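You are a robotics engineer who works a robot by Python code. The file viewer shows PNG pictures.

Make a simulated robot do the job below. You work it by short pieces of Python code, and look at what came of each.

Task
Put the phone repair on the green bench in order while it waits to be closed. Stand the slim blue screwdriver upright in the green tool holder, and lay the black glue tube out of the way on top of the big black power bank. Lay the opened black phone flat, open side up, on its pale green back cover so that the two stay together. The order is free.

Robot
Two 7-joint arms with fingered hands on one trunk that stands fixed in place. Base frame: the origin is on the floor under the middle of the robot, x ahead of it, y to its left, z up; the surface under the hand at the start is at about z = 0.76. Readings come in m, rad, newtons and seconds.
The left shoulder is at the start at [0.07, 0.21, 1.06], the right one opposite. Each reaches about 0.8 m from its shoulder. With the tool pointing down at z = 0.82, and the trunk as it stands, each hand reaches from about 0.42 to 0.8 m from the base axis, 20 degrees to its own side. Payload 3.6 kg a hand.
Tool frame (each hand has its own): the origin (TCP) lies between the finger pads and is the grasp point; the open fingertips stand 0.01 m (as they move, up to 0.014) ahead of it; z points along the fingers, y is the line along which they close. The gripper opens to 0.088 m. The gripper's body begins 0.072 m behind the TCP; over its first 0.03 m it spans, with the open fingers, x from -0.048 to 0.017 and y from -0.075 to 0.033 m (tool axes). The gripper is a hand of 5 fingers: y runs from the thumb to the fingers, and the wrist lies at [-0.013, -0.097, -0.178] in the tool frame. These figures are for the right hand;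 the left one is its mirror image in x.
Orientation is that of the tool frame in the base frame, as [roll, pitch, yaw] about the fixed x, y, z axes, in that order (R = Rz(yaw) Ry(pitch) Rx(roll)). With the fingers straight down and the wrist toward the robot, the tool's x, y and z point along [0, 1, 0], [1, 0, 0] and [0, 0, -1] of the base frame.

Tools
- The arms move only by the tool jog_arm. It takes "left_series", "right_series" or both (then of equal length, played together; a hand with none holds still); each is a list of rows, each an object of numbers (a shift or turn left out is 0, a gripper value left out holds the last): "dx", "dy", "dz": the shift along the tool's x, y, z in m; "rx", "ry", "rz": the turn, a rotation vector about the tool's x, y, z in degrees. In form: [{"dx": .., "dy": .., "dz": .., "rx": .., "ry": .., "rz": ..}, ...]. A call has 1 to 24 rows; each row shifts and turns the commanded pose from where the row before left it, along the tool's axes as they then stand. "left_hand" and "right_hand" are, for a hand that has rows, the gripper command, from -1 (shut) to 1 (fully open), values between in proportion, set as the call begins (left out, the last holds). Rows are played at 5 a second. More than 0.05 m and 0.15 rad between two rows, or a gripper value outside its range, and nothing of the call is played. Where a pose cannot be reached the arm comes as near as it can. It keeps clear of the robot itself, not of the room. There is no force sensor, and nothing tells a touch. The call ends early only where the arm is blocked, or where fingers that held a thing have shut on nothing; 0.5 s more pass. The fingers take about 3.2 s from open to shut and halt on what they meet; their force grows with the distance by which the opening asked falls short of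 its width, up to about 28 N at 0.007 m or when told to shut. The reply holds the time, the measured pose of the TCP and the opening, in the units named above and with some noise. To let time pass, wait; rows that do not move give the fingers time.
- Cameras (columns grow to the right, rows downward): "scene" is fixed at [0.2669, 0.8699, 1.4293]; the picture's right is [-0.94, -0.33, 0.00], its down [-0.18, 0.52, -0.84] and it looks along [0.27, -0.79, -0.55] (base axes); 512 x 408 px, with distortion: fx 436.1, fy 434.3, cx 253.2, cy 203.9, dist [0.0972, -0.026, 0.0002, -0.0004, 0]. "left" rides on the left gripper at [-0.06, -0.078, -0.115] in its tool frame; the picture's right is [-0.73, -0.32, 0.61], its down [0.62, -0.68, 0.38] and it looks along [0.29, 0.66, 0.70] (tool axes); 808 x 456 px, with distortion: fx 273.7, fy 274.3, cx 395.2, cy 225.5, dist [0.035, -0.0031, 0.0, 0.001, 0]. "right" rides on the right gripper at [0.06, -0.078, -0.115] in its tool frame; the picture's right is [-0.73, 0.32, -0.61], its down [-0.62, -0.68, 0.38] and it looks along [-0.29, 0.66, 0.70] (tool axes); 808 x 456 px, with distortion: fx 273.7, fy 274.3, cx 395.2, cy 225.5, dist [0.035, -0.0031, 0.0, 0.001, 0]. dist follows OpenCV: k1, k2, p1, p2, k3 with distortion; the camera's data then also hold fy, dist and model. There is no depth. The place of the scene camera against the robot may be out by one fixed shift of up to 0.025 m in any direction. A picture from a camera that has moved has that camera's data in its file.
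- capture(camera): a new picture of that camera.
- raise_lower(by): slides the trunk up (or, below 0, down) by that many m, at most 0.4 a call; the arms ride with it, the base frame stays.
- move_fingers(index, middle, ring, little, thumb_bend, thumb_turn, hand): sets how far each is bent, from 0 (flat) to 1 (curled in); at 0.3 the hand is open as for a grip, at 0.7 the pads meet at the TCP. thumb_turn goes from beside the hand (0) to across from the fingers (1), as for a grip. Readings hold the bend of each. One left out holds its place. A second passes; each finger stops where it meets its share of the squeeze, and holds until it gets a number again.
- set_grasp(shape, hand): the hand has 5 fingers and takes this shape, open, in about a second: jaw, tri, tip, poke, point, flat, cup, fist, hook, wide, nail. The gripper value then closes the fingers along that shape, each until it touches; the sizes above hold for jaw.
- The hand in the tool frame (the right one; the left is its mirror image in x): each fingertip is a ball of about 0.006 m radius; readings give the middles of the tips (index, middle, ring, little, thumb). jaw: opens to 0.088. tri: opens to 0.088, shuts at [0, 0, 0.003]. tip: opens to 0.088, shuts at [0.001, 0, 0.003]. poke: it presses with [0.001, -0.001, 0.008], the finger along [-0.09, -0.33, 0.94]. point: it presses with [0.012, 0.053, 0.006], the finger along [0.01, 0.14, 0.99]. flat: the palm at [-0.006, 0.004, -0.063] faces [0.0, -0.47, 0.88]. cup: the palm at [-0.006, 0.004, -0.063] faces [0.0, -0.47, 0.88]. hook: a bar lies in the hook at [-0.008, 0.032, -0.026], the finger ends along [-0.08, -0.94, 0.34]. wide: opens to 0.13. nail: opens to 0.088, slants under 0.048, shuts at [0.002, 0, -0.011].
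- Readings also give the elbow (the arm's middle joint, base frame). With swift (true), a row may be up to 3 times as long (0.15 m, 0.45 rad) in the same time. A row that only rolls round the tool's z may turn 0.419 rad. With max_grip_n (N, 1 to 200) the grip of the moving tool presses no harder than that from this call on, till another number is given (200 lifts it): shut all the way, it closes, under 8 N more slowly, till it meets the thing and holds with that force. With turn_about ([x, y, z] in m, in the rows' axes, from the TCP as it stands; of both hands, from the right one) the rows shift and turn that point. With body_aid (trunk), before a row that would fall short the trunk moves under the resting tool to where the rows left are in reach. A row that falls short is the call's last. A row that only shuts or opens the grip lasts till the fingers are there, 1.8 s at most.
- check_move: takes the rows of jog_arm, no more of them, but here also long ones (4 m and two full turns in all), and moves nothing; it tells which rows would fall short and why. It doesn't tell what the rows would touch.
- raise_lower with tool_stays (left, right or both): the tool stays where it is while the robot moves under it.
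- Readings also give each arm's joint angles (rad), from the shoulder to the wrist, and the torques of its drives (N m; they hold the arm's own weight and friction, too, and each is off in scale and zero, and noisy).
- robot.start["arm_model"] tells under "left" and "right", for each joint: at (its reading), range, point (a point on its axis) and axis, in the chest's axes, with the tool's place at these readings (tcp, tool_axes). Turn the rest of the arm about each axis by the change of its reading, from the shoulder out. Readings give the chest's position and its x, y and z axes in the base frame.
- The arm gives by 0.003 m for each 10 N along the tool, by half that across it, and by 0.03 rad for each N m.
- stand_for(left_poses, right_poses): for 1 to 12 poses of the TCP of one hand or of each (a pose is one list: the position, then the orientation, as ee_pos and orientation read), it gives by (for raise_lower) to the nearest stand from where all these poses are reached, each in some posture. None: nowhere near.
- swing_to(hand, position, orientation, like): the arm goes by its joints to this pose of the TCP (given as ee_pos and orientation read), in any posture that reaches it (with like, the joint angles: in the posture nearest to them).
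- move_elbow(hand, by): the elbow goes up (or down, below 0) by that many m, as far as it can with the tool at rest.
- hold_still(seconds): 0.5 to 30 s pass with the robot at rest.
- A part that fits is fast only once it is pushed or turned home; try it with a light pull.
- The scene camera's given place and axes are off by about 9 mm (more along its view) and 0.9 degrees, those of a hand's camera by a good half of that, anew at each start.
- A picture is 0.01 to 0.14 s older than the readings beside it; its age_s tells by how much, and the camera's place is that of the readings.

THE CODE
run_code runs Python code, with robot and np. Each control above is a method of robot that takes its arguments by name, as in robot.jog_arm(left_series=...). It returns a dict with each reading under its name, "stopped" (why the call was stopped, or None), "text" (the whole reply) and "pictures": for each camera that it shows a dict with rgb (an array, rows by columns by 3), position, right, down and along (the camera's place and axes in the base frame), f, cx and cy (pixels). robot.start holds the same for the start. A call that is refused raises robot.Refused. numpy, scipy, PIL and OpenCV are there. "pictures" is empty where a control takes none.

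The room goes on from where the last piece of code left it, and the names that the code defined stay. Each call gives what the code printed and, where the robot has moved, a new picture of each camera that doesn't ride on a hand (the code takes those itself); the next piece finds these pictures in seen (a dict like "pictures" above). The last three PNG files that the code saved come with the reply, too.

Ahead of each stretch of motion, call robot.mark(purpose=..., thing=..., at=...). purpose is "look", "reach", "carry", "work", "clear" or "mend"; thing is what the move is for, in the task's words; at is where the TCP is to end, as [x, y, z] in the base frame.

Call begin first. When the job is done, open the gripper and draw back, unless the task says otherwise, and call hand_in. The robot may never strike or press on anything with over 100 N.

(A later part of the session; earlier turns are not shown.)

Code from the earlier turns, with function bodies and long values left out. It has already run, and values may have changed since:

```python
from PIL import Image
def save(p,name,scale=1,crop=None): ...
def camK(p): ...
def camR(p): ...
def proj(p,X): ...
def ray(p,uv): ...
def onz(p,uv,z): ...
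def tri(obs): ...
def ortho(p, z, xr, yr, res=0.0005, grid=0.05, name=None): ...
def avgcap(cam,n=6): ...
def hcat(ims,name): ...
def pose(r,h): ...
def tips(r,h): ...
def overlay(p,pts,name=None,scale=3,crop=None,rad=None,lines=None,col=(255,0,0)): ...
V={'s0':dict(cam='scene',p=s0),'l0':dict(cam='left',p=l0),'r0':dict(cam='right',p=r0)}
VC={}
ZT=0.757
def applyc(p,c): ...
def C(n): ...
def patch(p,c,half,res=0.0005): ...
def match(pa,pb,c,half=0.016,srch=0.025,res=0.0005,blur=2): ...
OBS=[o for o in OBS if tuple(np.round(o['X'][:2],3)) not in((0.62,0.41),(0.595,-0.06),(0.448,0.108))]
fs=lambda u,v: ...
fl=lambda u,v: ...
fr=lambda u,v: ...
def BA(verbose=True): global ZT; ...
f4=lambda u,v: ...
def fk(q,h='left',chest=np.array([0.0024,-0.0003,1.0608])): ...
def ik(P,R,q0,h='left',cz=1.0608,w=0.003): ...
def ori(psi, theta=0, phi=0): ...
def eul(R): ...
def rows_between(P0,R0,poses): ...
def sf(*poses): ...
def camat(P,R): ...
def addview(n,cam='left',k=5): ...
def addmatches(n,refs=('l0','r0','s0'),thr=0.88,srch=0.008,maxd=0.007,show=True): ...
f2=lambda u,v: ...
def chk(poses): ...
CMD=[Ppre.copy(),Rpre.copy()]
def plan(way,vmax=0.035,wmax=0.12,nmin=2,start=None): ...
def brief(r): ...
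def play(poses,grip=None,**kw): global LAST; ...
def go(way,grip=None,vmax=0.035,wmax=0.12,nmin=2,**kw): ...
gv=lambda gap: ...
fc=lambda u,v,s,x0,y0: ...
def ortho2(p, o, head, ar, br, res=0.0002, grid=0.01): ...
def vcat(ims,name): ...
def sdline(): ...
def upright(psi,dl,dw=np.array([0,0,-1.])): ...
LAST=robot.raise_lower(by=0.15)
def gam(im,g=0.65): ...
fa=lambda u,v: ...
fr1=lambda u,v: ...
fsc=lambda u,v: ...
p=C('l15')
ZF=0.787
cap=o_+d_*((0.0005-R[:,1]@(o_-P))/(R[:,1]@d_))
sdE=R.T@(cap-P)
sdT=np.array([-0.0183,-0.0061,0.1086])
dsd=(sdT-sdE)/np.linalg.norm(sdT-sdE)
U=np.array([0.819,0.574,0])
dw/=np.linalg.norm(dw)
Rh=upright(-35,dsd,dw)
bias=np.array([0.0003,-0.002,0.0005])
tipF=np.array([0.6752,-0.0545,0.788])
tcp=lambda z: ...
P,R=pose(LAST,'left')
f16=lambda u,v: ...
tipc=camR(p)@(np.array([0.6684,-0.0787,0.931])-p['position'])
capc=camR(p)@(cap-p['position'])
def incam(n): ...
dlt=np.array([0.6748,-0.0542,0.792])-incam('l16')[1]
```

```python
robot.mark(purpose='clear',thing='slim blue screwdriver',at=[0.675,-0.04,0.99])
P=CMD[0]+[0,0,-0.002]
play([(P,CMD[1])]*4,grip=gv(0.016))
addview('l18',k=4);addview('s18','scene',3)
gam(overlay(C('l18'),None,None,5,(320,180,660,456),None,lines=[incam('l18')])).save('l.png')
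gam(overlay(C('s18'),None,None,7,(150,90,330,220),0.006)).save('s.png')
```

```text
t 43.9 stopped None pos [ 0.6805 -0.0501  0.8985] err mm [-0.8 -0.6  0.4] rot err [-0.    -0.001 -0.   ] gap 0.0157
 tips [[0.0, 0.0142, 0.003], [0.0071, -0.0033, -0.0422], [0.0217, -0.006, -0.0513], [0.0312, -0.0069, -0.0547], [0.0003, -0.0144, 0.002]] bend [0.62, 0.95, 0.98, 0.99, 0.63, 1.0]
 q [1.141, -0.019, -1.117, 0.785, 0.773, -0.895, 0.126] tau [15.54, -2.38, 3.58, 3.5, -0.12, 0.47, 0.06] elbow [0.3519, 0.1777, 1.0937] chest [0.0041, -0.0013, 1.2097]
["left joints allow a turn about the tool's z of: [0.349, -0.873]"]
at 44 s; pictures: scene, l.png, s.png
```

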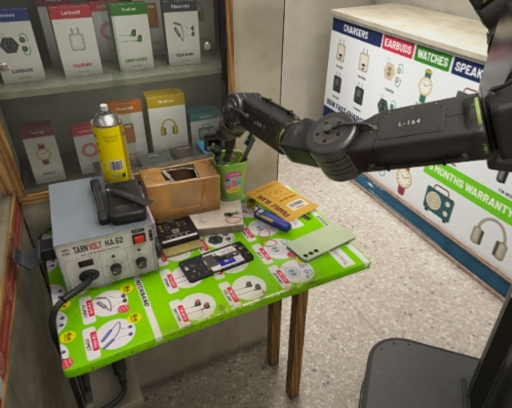

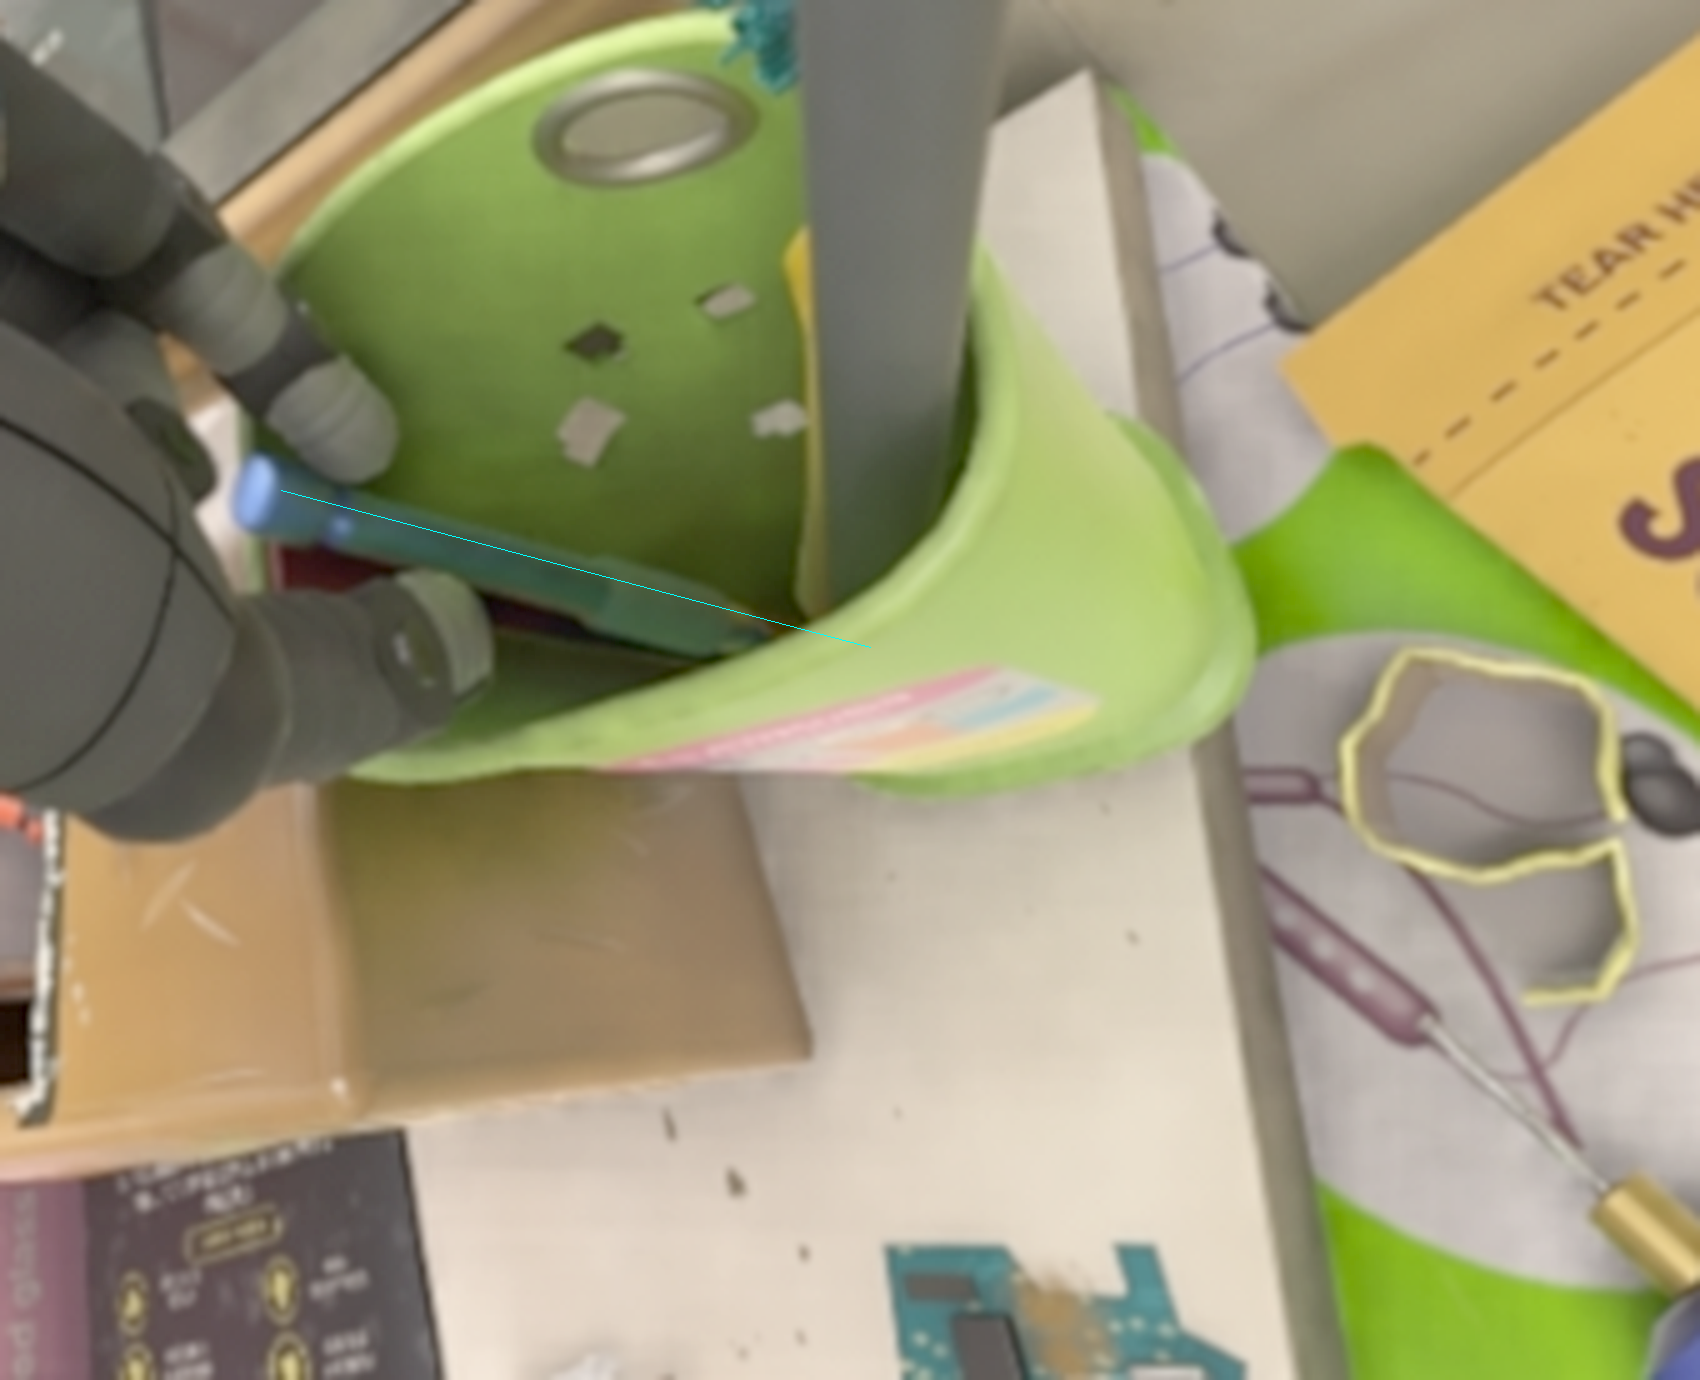

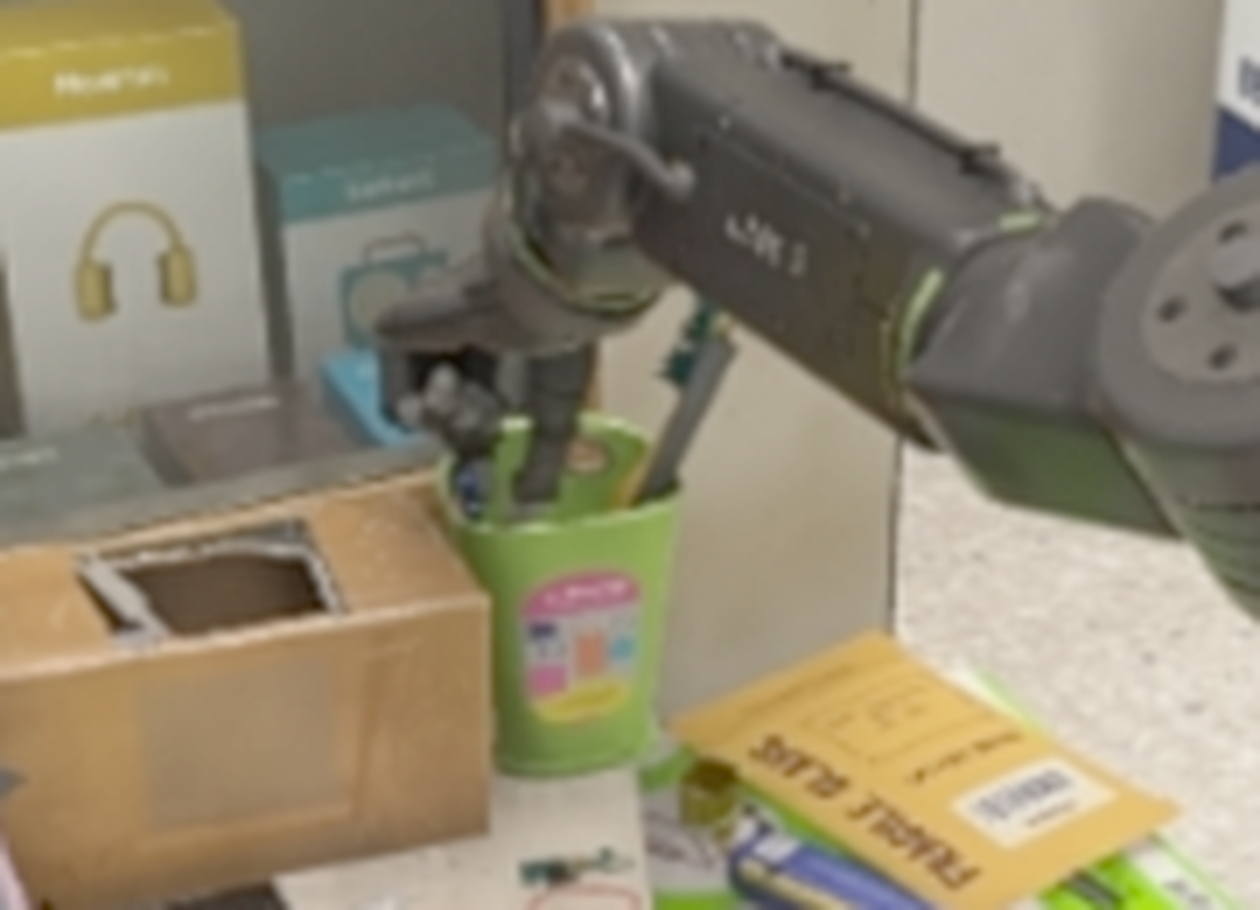

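```python
P=CMD[0].copy()
go([(P+[0,0,0.04],CMD[1]),((0.672,-0.035,0.99),ori(-38,2))],vmax=0.022)
addview('l19',k=4);addview('s19','scene',4)
gam(overlay(C('l19'),None,None,5,(360,200,660,400))).save('l.png')
PH=np.array([0.6015,0.1785,ZT+0.007])
ims=[ortho2(C(n),PH,48.5,(-0.095,0.095),(-0.055,0.075),0.00024) for n in('l0','l9','l10','l14')]
I=Image.new('RGB',(ims[0].width*2,ims[0].height*2))
for i,m in enumerate(ims): I.paste(m,((i%2)*m.width,(i//2)*m.height))
I.save('a.png')
print('phone B',tri([(C('l9'),f2(1412,714)),(C('l0'),fl(843,848)),(C('r0'),f4(197,890)),(C('l14'),f2(855,798))]))
print('phone dot',tri([(C('l9'),f2(1185,790)),(C('l0'),fl(635,848)),(C('r0'),f4(204,679)),(C('l11'),fc(1165,261,7,330,200))]))
```

```text
t 46.5 stopped None pos [ 0.6721 -0.035   0.9914] err mm [ 0.1 -0.   1.4] rot err [ 0.002  0.003 -0.001] gap 0.016
 tips [[0.0, 0.0142, 0.003], [0.0077, -0.0024, -0.0393], [0.0199, -0.0065, -0.0474], [0.03, -0.0071, -0.0518], [0.0003, -0.0144, 0.002]] bend [0.62, 0.93, 0.95, 0.96, 0.63, 1.0]
 q [1.262, 0.079, -1.058, 0.963, 0.941, -1.126, 0.087] tau [16.69, -1.14, 4.52, 3.17, 0.0, 0.38, 0.02] elbow [0.3686, 0.2102, 1.1281] chest [0.0041, -0.0012, 1.2094]
["left joints allow a turn about the tool's z of: [0.524, -1.396]"]
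phone B (array([0.57973026, 0.17341399, 0.76627939]), [0.0004, 0.0006, 0.0006, 0.0004])
phone dot (array([0.63455526, 0.22923921, 0.76528735]), [0.0008, 0.0008, 0.0002, 0.0003])
at 47 s; pictures: scene, l.png, a.png
```

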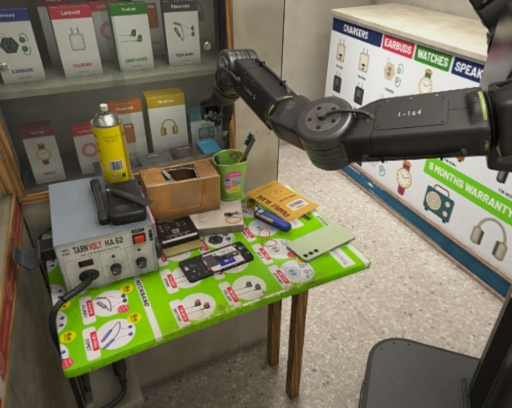

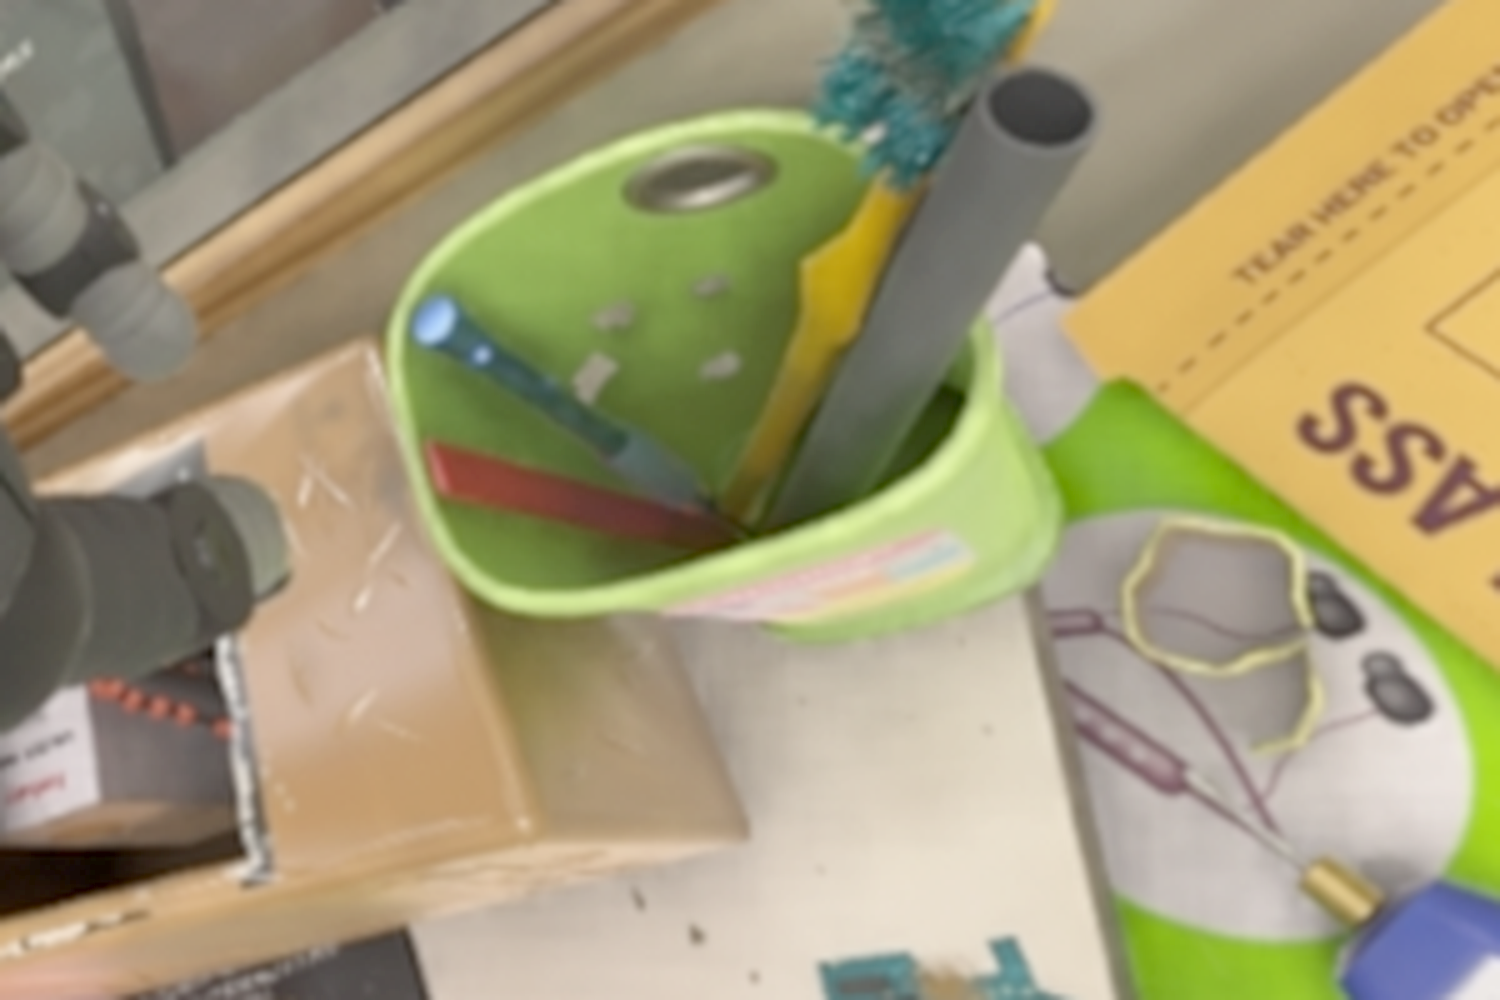

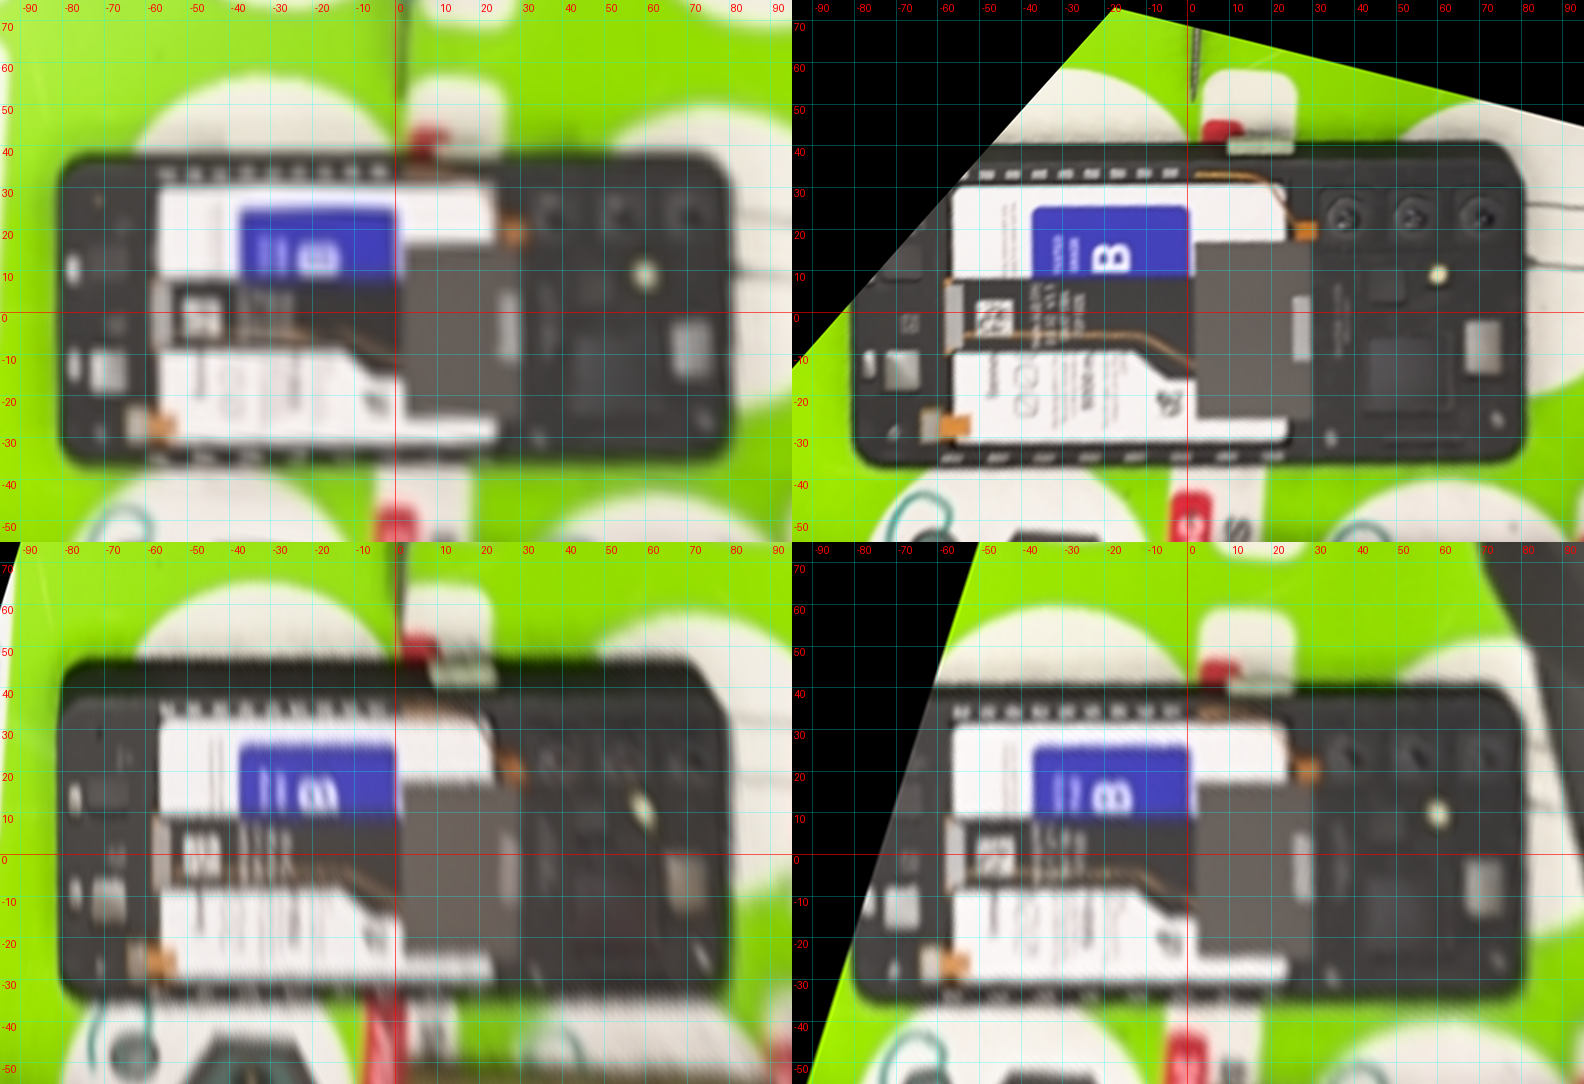

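```python
pa=np.array([np.cos(np.radians(48.5)),np.sin(np.radians(48.5)),0]);pb_=np.array([-pa[1],pa[0],0])
Gp=np.array([0.6015,0.1785,0])-0.004*pa
robot.mark(purpose='reach',thing='opened black phone',at=[float(Gp[0]),float(Gp[1]),0.767])
LAST=robot.set_grasp(shape='jaw',hand='left')
Rph=ori(-41.5,0,0)
way=[((0.615,0.12,0.93),ori(-41,0)),(Gp+[0,0,0.84],Rph),(Gp+[0,0,0.795],Rph)]
pl=plan(way,0.033);print(len(pl),chk(pl))
play(pl,grip=1,max_grip_n=200)
addview('l20',k=6);addview('s20','scene',5);addview('r20','right',5)
T=tips(LAST,'left');print(T)
overlay(C('l20'),T,'l.png',2,None,0.006)
gam(overlay(C('s20'),T,None,7,(130,150,330,310),0.006)).save('s.png')
gam(overlay(C('r20'),T,None,5,(0,130,300,380),0.006)).save('r.png')
```

```text
13 every row is in reach
t 51.6 stopped None pos [0.5984 0.1777 0.7955] err mm [-0.4  2.2  0.5] rot err [-0.003  0.    -0.001] gap 0.0822
 tips [[-0.0052, 0.0486, 0.0016], [0.0098, 0.0505, 0.0043], [0.023, 0.0503, 0.0006], [0.0355, 0.0465, -0.0148], [-0.0003, -0.0499, 0.0011]] bend [0.3, 0.3, 0.3, 0.32, 0.35, 0.97]
 q [0.773, 0.602, -0.976, 1.25, 1.141, -0.81, -0.321] tau [13.02, 2.29, 4.89, 2.73, 0.01, 0.4, 0.04] elbow [0.2674, 0.3648, 1.0307] chest [0.003, -0.0017, 1.2095]
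["left joints allow a turn about the tool's z of: [0.873, -1.396]"]
[[0.63129984 0.14154929 0.79398781]
 [0.64267657 0.15150086 0.79126084]
 [0.65128871 0.16151625 0.79493411]
 [0.65674514 0.17342735 0.81030301]
 [0.56087691 0.21059283 0.79432113]]
at 52 s; pictures: scene, l.png, s.png, r.png
```

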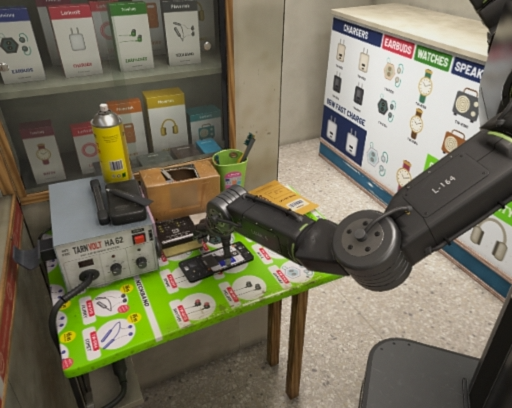

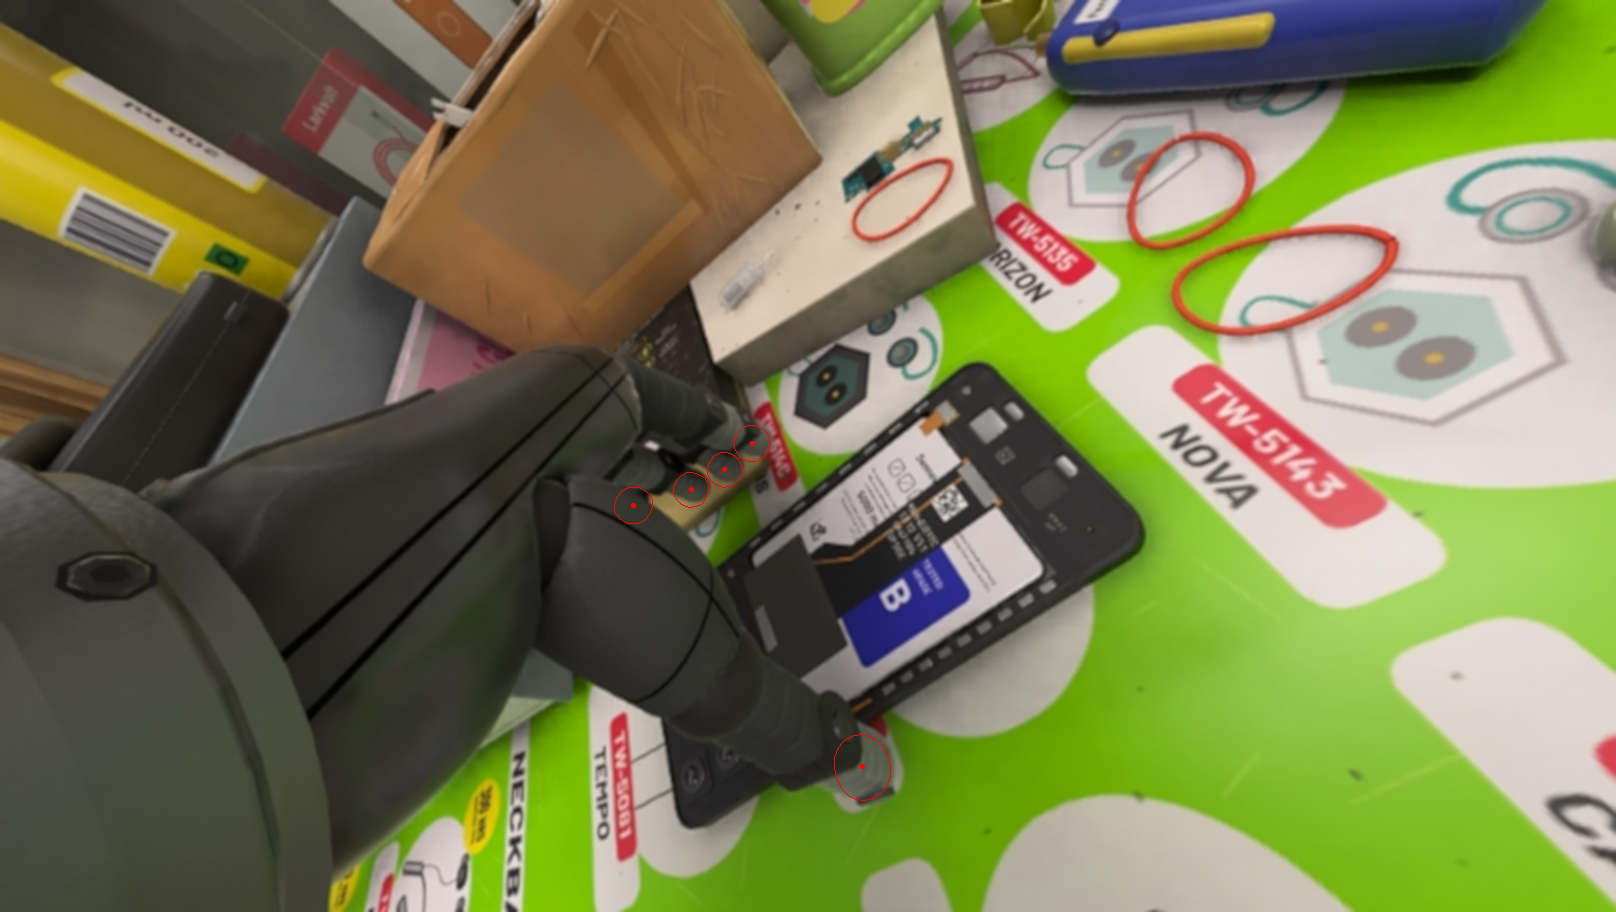

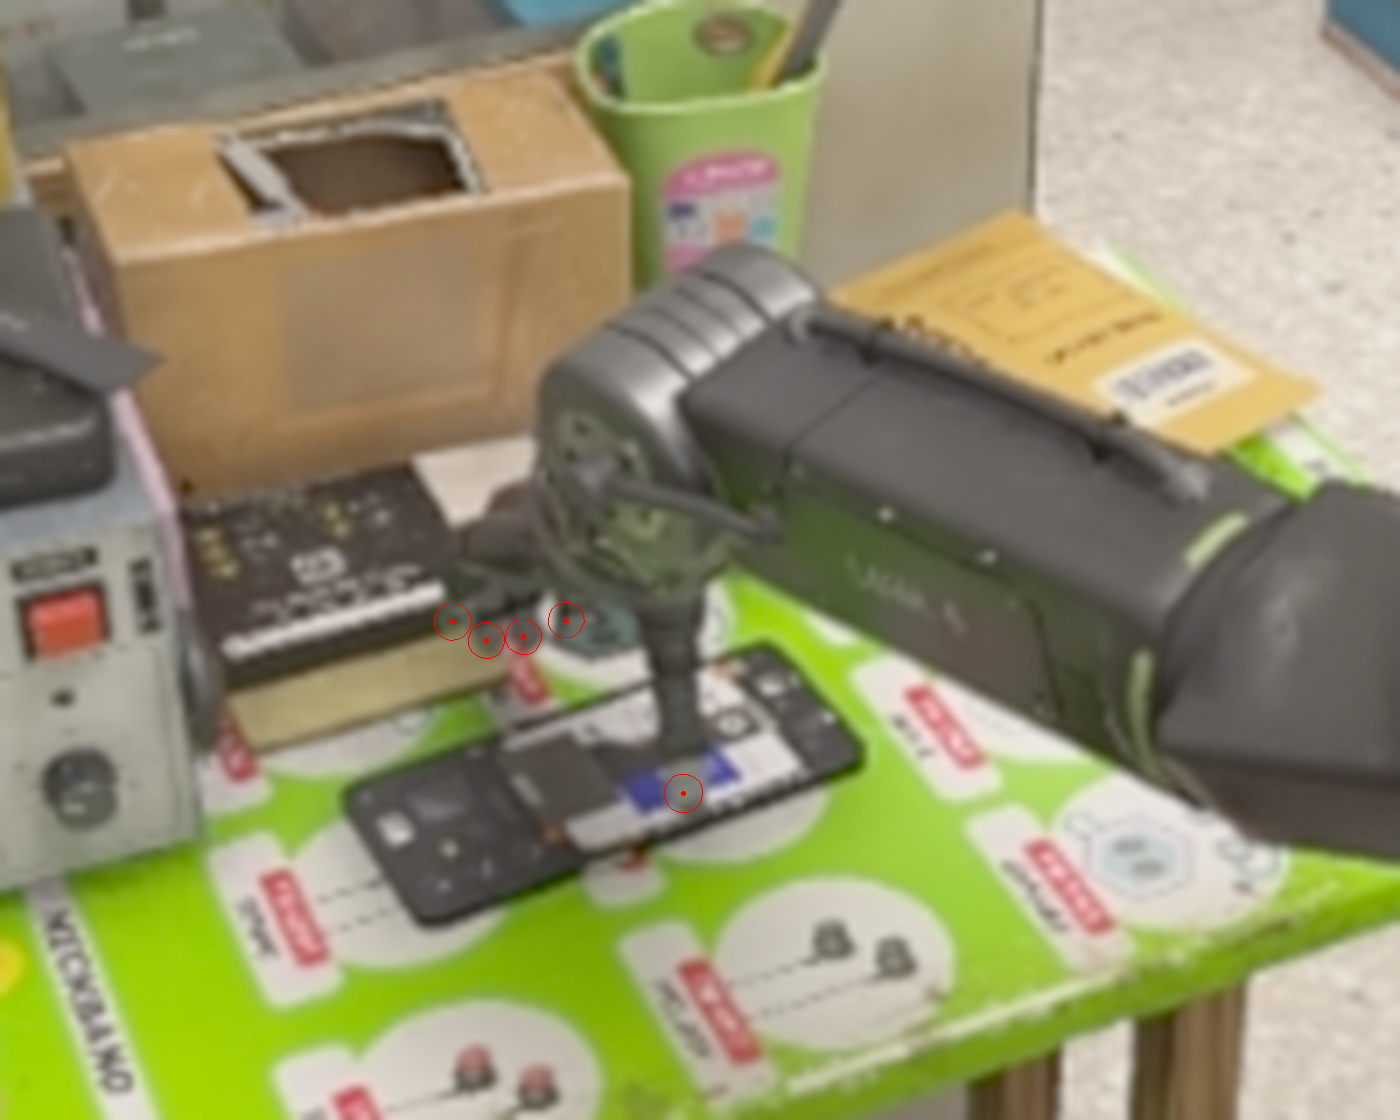

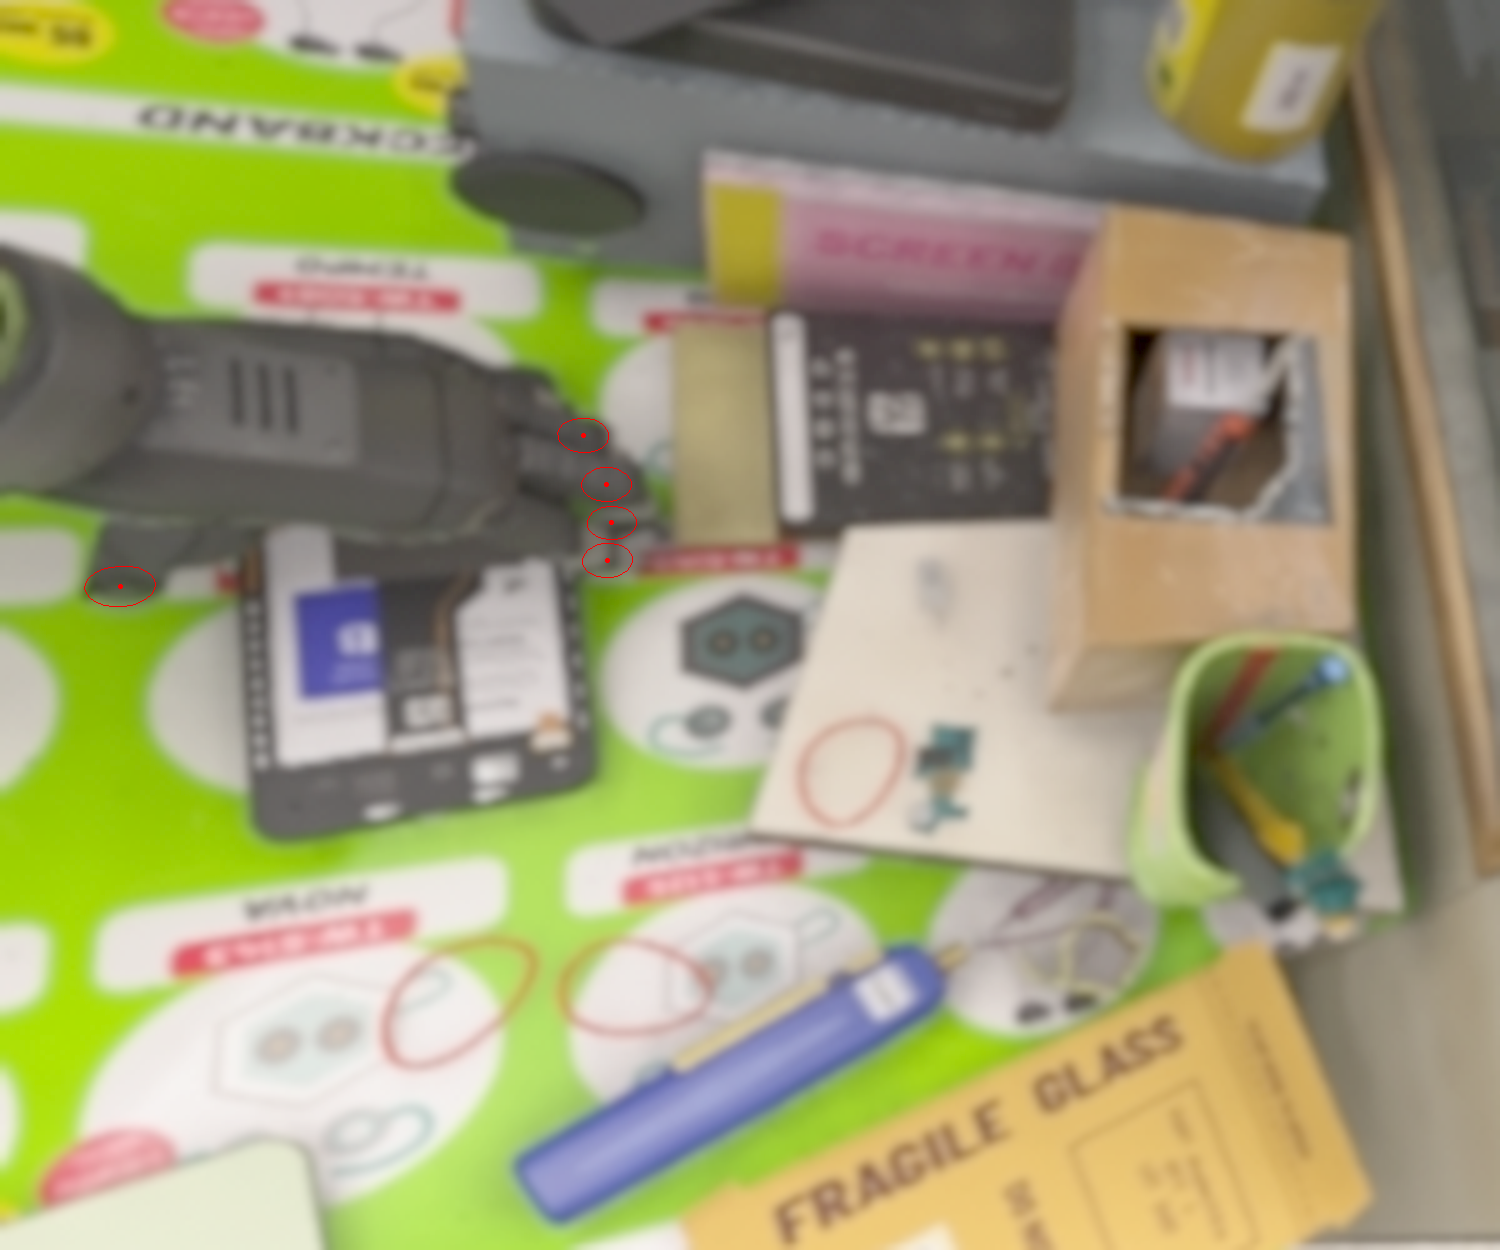

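```python
addmatches('l20',refs=('l0',),thr=0.93);addmatches('r20',refs=('l0',),thr=0.95,show=False)
for o in OBS:
    if o.get('name')=='boxFRb': o['obs']['l20']=f2(822,159)
    if o.get('name')=='slabFR': o['obs']['l20']=f2(975,201)
BA()
PH=np.array([0.6015,0.1785,ZT+0.0065])
ortho2(C('l20'),PH,48.5,(-0.095,0.095),(-0.06,0.06),0.00013).save('a.png')
CV=np.array([0.39,0.03,ZT+0.003])
ims=[ortho2(C(n),CV,53,(-0.11,0.11),(-0.065,0.065),0.00028) for n in('s19','l0','r20','r15')]
I=Image.new('RGB',(ims[0].width*2,ims[0].height*2))
for i,m in enumerate(ims): I.paste(m,((i%2)*m.width,(i//2)*m.height))
I.save('b.png')
T=tips(LAST,'left');print(((T-PH)@np.array([pa,pb_,[0,0,1]]).T*1000).round(1))
P,R=pose(LAST,'left');print(R.T@(V['l20']['p']['position']-P))
print(np.array([pose(V[n]['r'],'left')[1].T@(V[n]['p']['position']-pose(V[n]['r'],'left')[0]) for n in V if V[n]['cam']=='left' and 'r' in V[n]]).mean(0))
```

```text
([0.63, 0.1], [0.6, -0.1], 0.99)
([0.6, 0.09], [0.8, -0.4], 0.98)
([0.57, 0.05], [0.7, -0.0], 0.98)
([0.55, 0.02], [0.6, -0.2], 0.96)
([0.51, 0.12], [0.7, 0.2], 0.97)
([0.48, 0.09], [0.5, -0.1], 0.95)
([0.67, 0.27], [0.8, -0.2], 0.95)
([0.75, 0.32], [1.0, -0.1], 0.95)
([0.72, 0.3], [1.3, -0.5], 0.95)
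([0.52, 0.05], [0.6, -0.0], 0.95)
scene [-8.3  2.6 -6.8 -3.7  3.  -2.6] +- [2.9 2.5 1.2 2.5 2.7 1.5]
left [ 1.7 -4.  -2.3 -3.2  6.4 -2.4] +- [0.3 0.3 0.6 1.  1.  1. ]
right [ -1.4   0.7   5.3  10.1  -3.8 -10. ] +- [1.4 1.2 1.7 2.1 3.  1.8]
ZT 0.759 +- 0.0004 pt sd [0.0006 0.0004]
l0 35 rms 0.4 [-0.3 -0.1  0.2  1.1 -1.6  0.1]
l1 14 rms 0.19 [ 0.2 -0.   0.2  0.1  0.6  0.2]
l10 14 rms 0.08 [ 0.4  0.  -0.   0.2  0.5 -1.1]
l11 12 rms 0.1 [-0.1  0.2  0.2 -1.2 -0.  -0. ]
l15 8 rms 0.5 [ 0.   0.3 -0.2 -1.2  0.3 -0.1]
l16 6 rms 0.37 [ 0.2 -0.7  0.3  1.5  0.2 -0.2]
l2 5 rms 0.1 [-0.3  0.  -0.1 -0.5  0.1 -0.3]
l20 12 rms 0.26 [ 0.2  0.2 -0.4 -0.6 -0.  -0.8]
l5 7 rms 0.07 [-0.1  0.   0.  -0.4 -0.1  0.1]
l6 3 rms 0.2 [ 0.2 -0.2 -0.2  0.1  0.2 -0.1]
l9 11 rms 0.42 [-0.3  0.2 -0.1  0.7  0.1  2.2]
r0 21 rms 0.33 [-0.2 -0.2  0.3  1.1  0.2 -0.7]
r20 11 rms 0.17 [ 0.2  0.2 -0.3 -0.4 -0.5  0. ]
s0 34 rms 0.55 [0.]
[[ -7.9 -46.8  28.5]
 [  7.1 -48.7  25.8]
 [ 20.3 -48.5  29.4]
 [ 32.8 -44.7  44.8]
 [ -2.9  51.7  28.8]]
[-0.06087094 -0.07689295 -0.1150011 ]
[-0.05955531 -0.07787809 -0.1149573 ]
at 52 s; pictures: a.png, b.png
```

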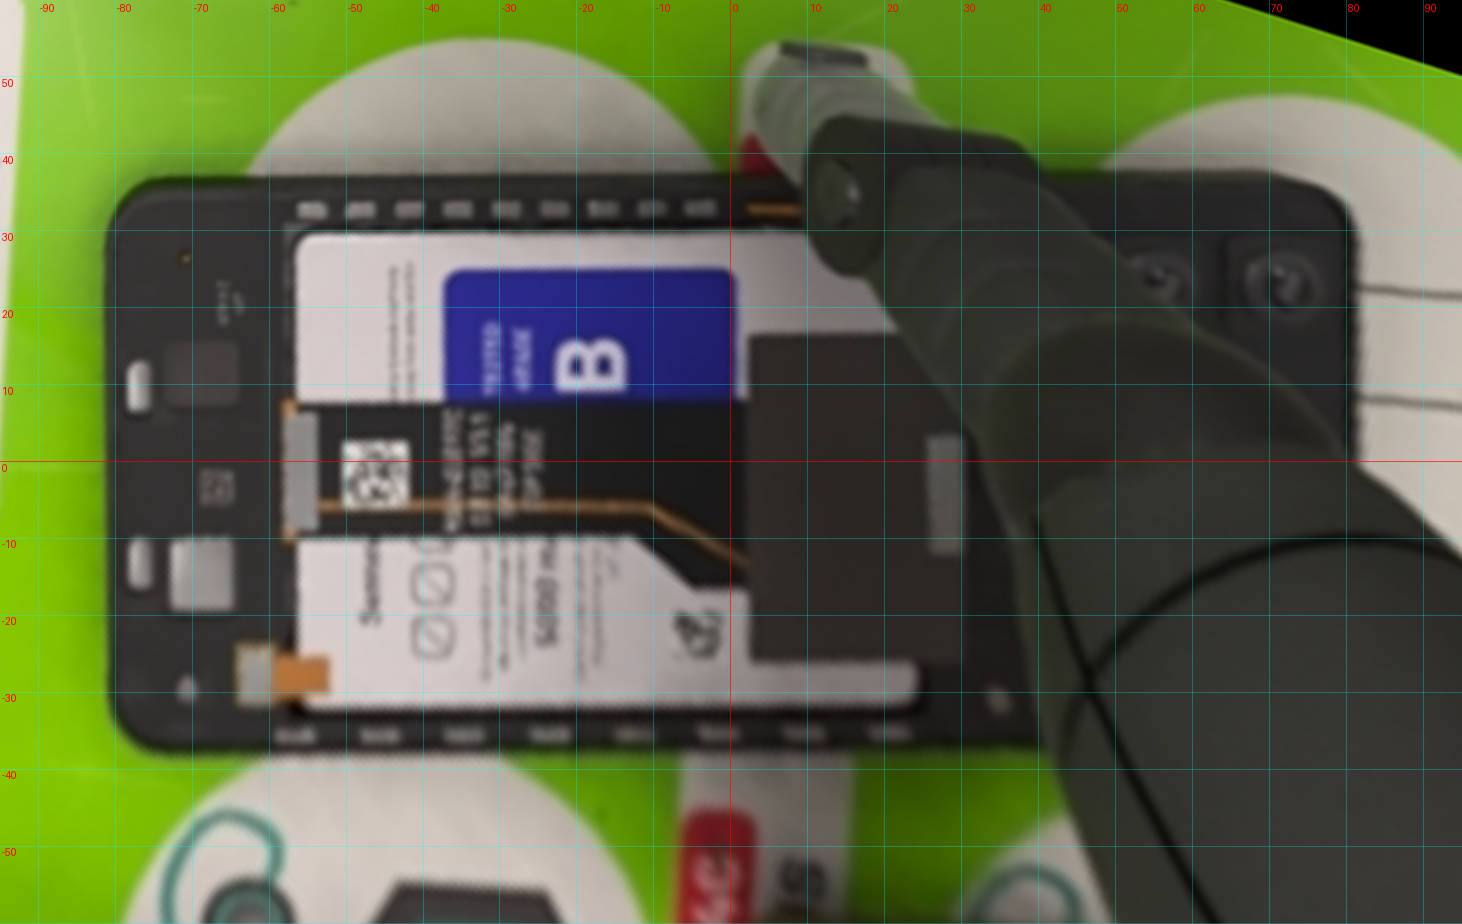

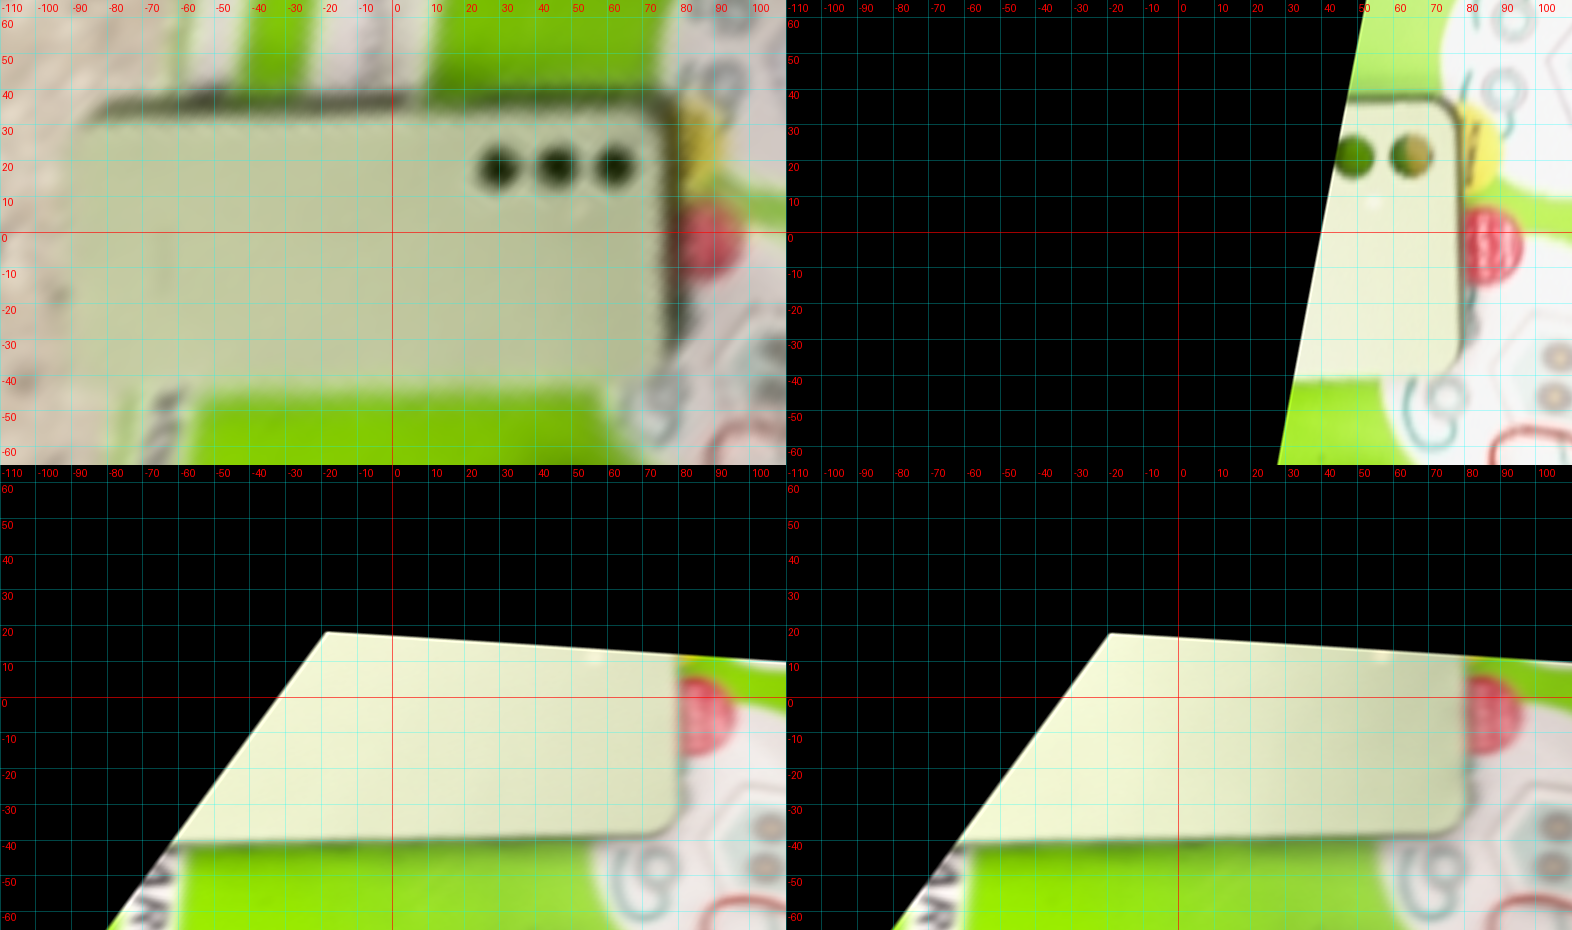

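```python
P=CMD[0]-0.0008*pb_;P[2]=0.7662
go([(P,CMD[1])],vmax=0.01)
addview('l21',k=6);addview('s21','scene',4)
def pcam(n):
    P,R=pose(V[n]['r'],'left');return V[n]['p']['position']-R@np.array([-0.0596,-0.0779,-0.115])
print(pcam('l20'),pcam('l21'))
T=tips(LAST,'left');print(((T-PH)@np.array([pa,pb_,[0,0,1]]).T*1000).round(1))
addmatches('l21',refs=('l20',),thr=0.95)
gam(overlay(C('l21'),T,None,5,(290,130,610,430),0.006)).save('l.png')
gam(overlay(C('s21'),T,None,9,(150,200,290,310),0.006)).save('s.png')
```

```text
t 53.1 stopped None pos [0.5997 0.1749 0.7696] err mm [ 0.3 -0.1  3.4] rot err [-0.006 -0.004 -0.   ] gap 0.0822
 tips [[-0.0052, 0.0486, 0.0016], [0.0088, 0.0503, 0.0028], [0.023, 0.0503, 0.0006], [0.0355, 0.0465, -0.0148], [-0.0003, -0.0499, 0.0011]] bend [0.3, 0.3, 0.3, 0.32, 0.35, 0.97]
 q [0.75, 0.557, -0.976, 1.154, 1.161, -0.754, -0.394] tau [9.87, 1.42, 3.34, 2.44, 0.11, 0.03, 0.01] elbow [0.2684, 0.3544, 1.023] chest [0.0022, 0.0006, 1.2107]
["left joints allow a turn about the tool's z of: [0.698, -1.396]"]
[0.59830968 0.17608097 0.79550524] [0.59884684 0.17489922 0.76739709]
[[ -9.1 -49.6   2.8]
 [  4.9 -51.4   1.6]
 [ 19.1 -51.4   3.8]
 [ 31.6 -47.5  19.1]
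 [ -4.2  48.9   2.7]]
([0.63, 0.1], [-1.1, 0.8], 0.99)
([0.61, 0.09], [-0.9, 0.9], 0.99)
([0.57, 0.05], [-0.6, 1.4], 0.99)
([0.55, 0.02], [-0.3, 2.1], 0.99)
([0.51, 0.12], [-0.1, 0.8], 0.99)
([0.67, 0.27], [-1.2, -0.9], 0.99)
([0.72, 0.3], [-1.3, -0.8], 0.98)
([0.52, 0.05], [-0.0, 1.6], 1.0)
at 53 s; pictures: scene, l.png, s.png
```

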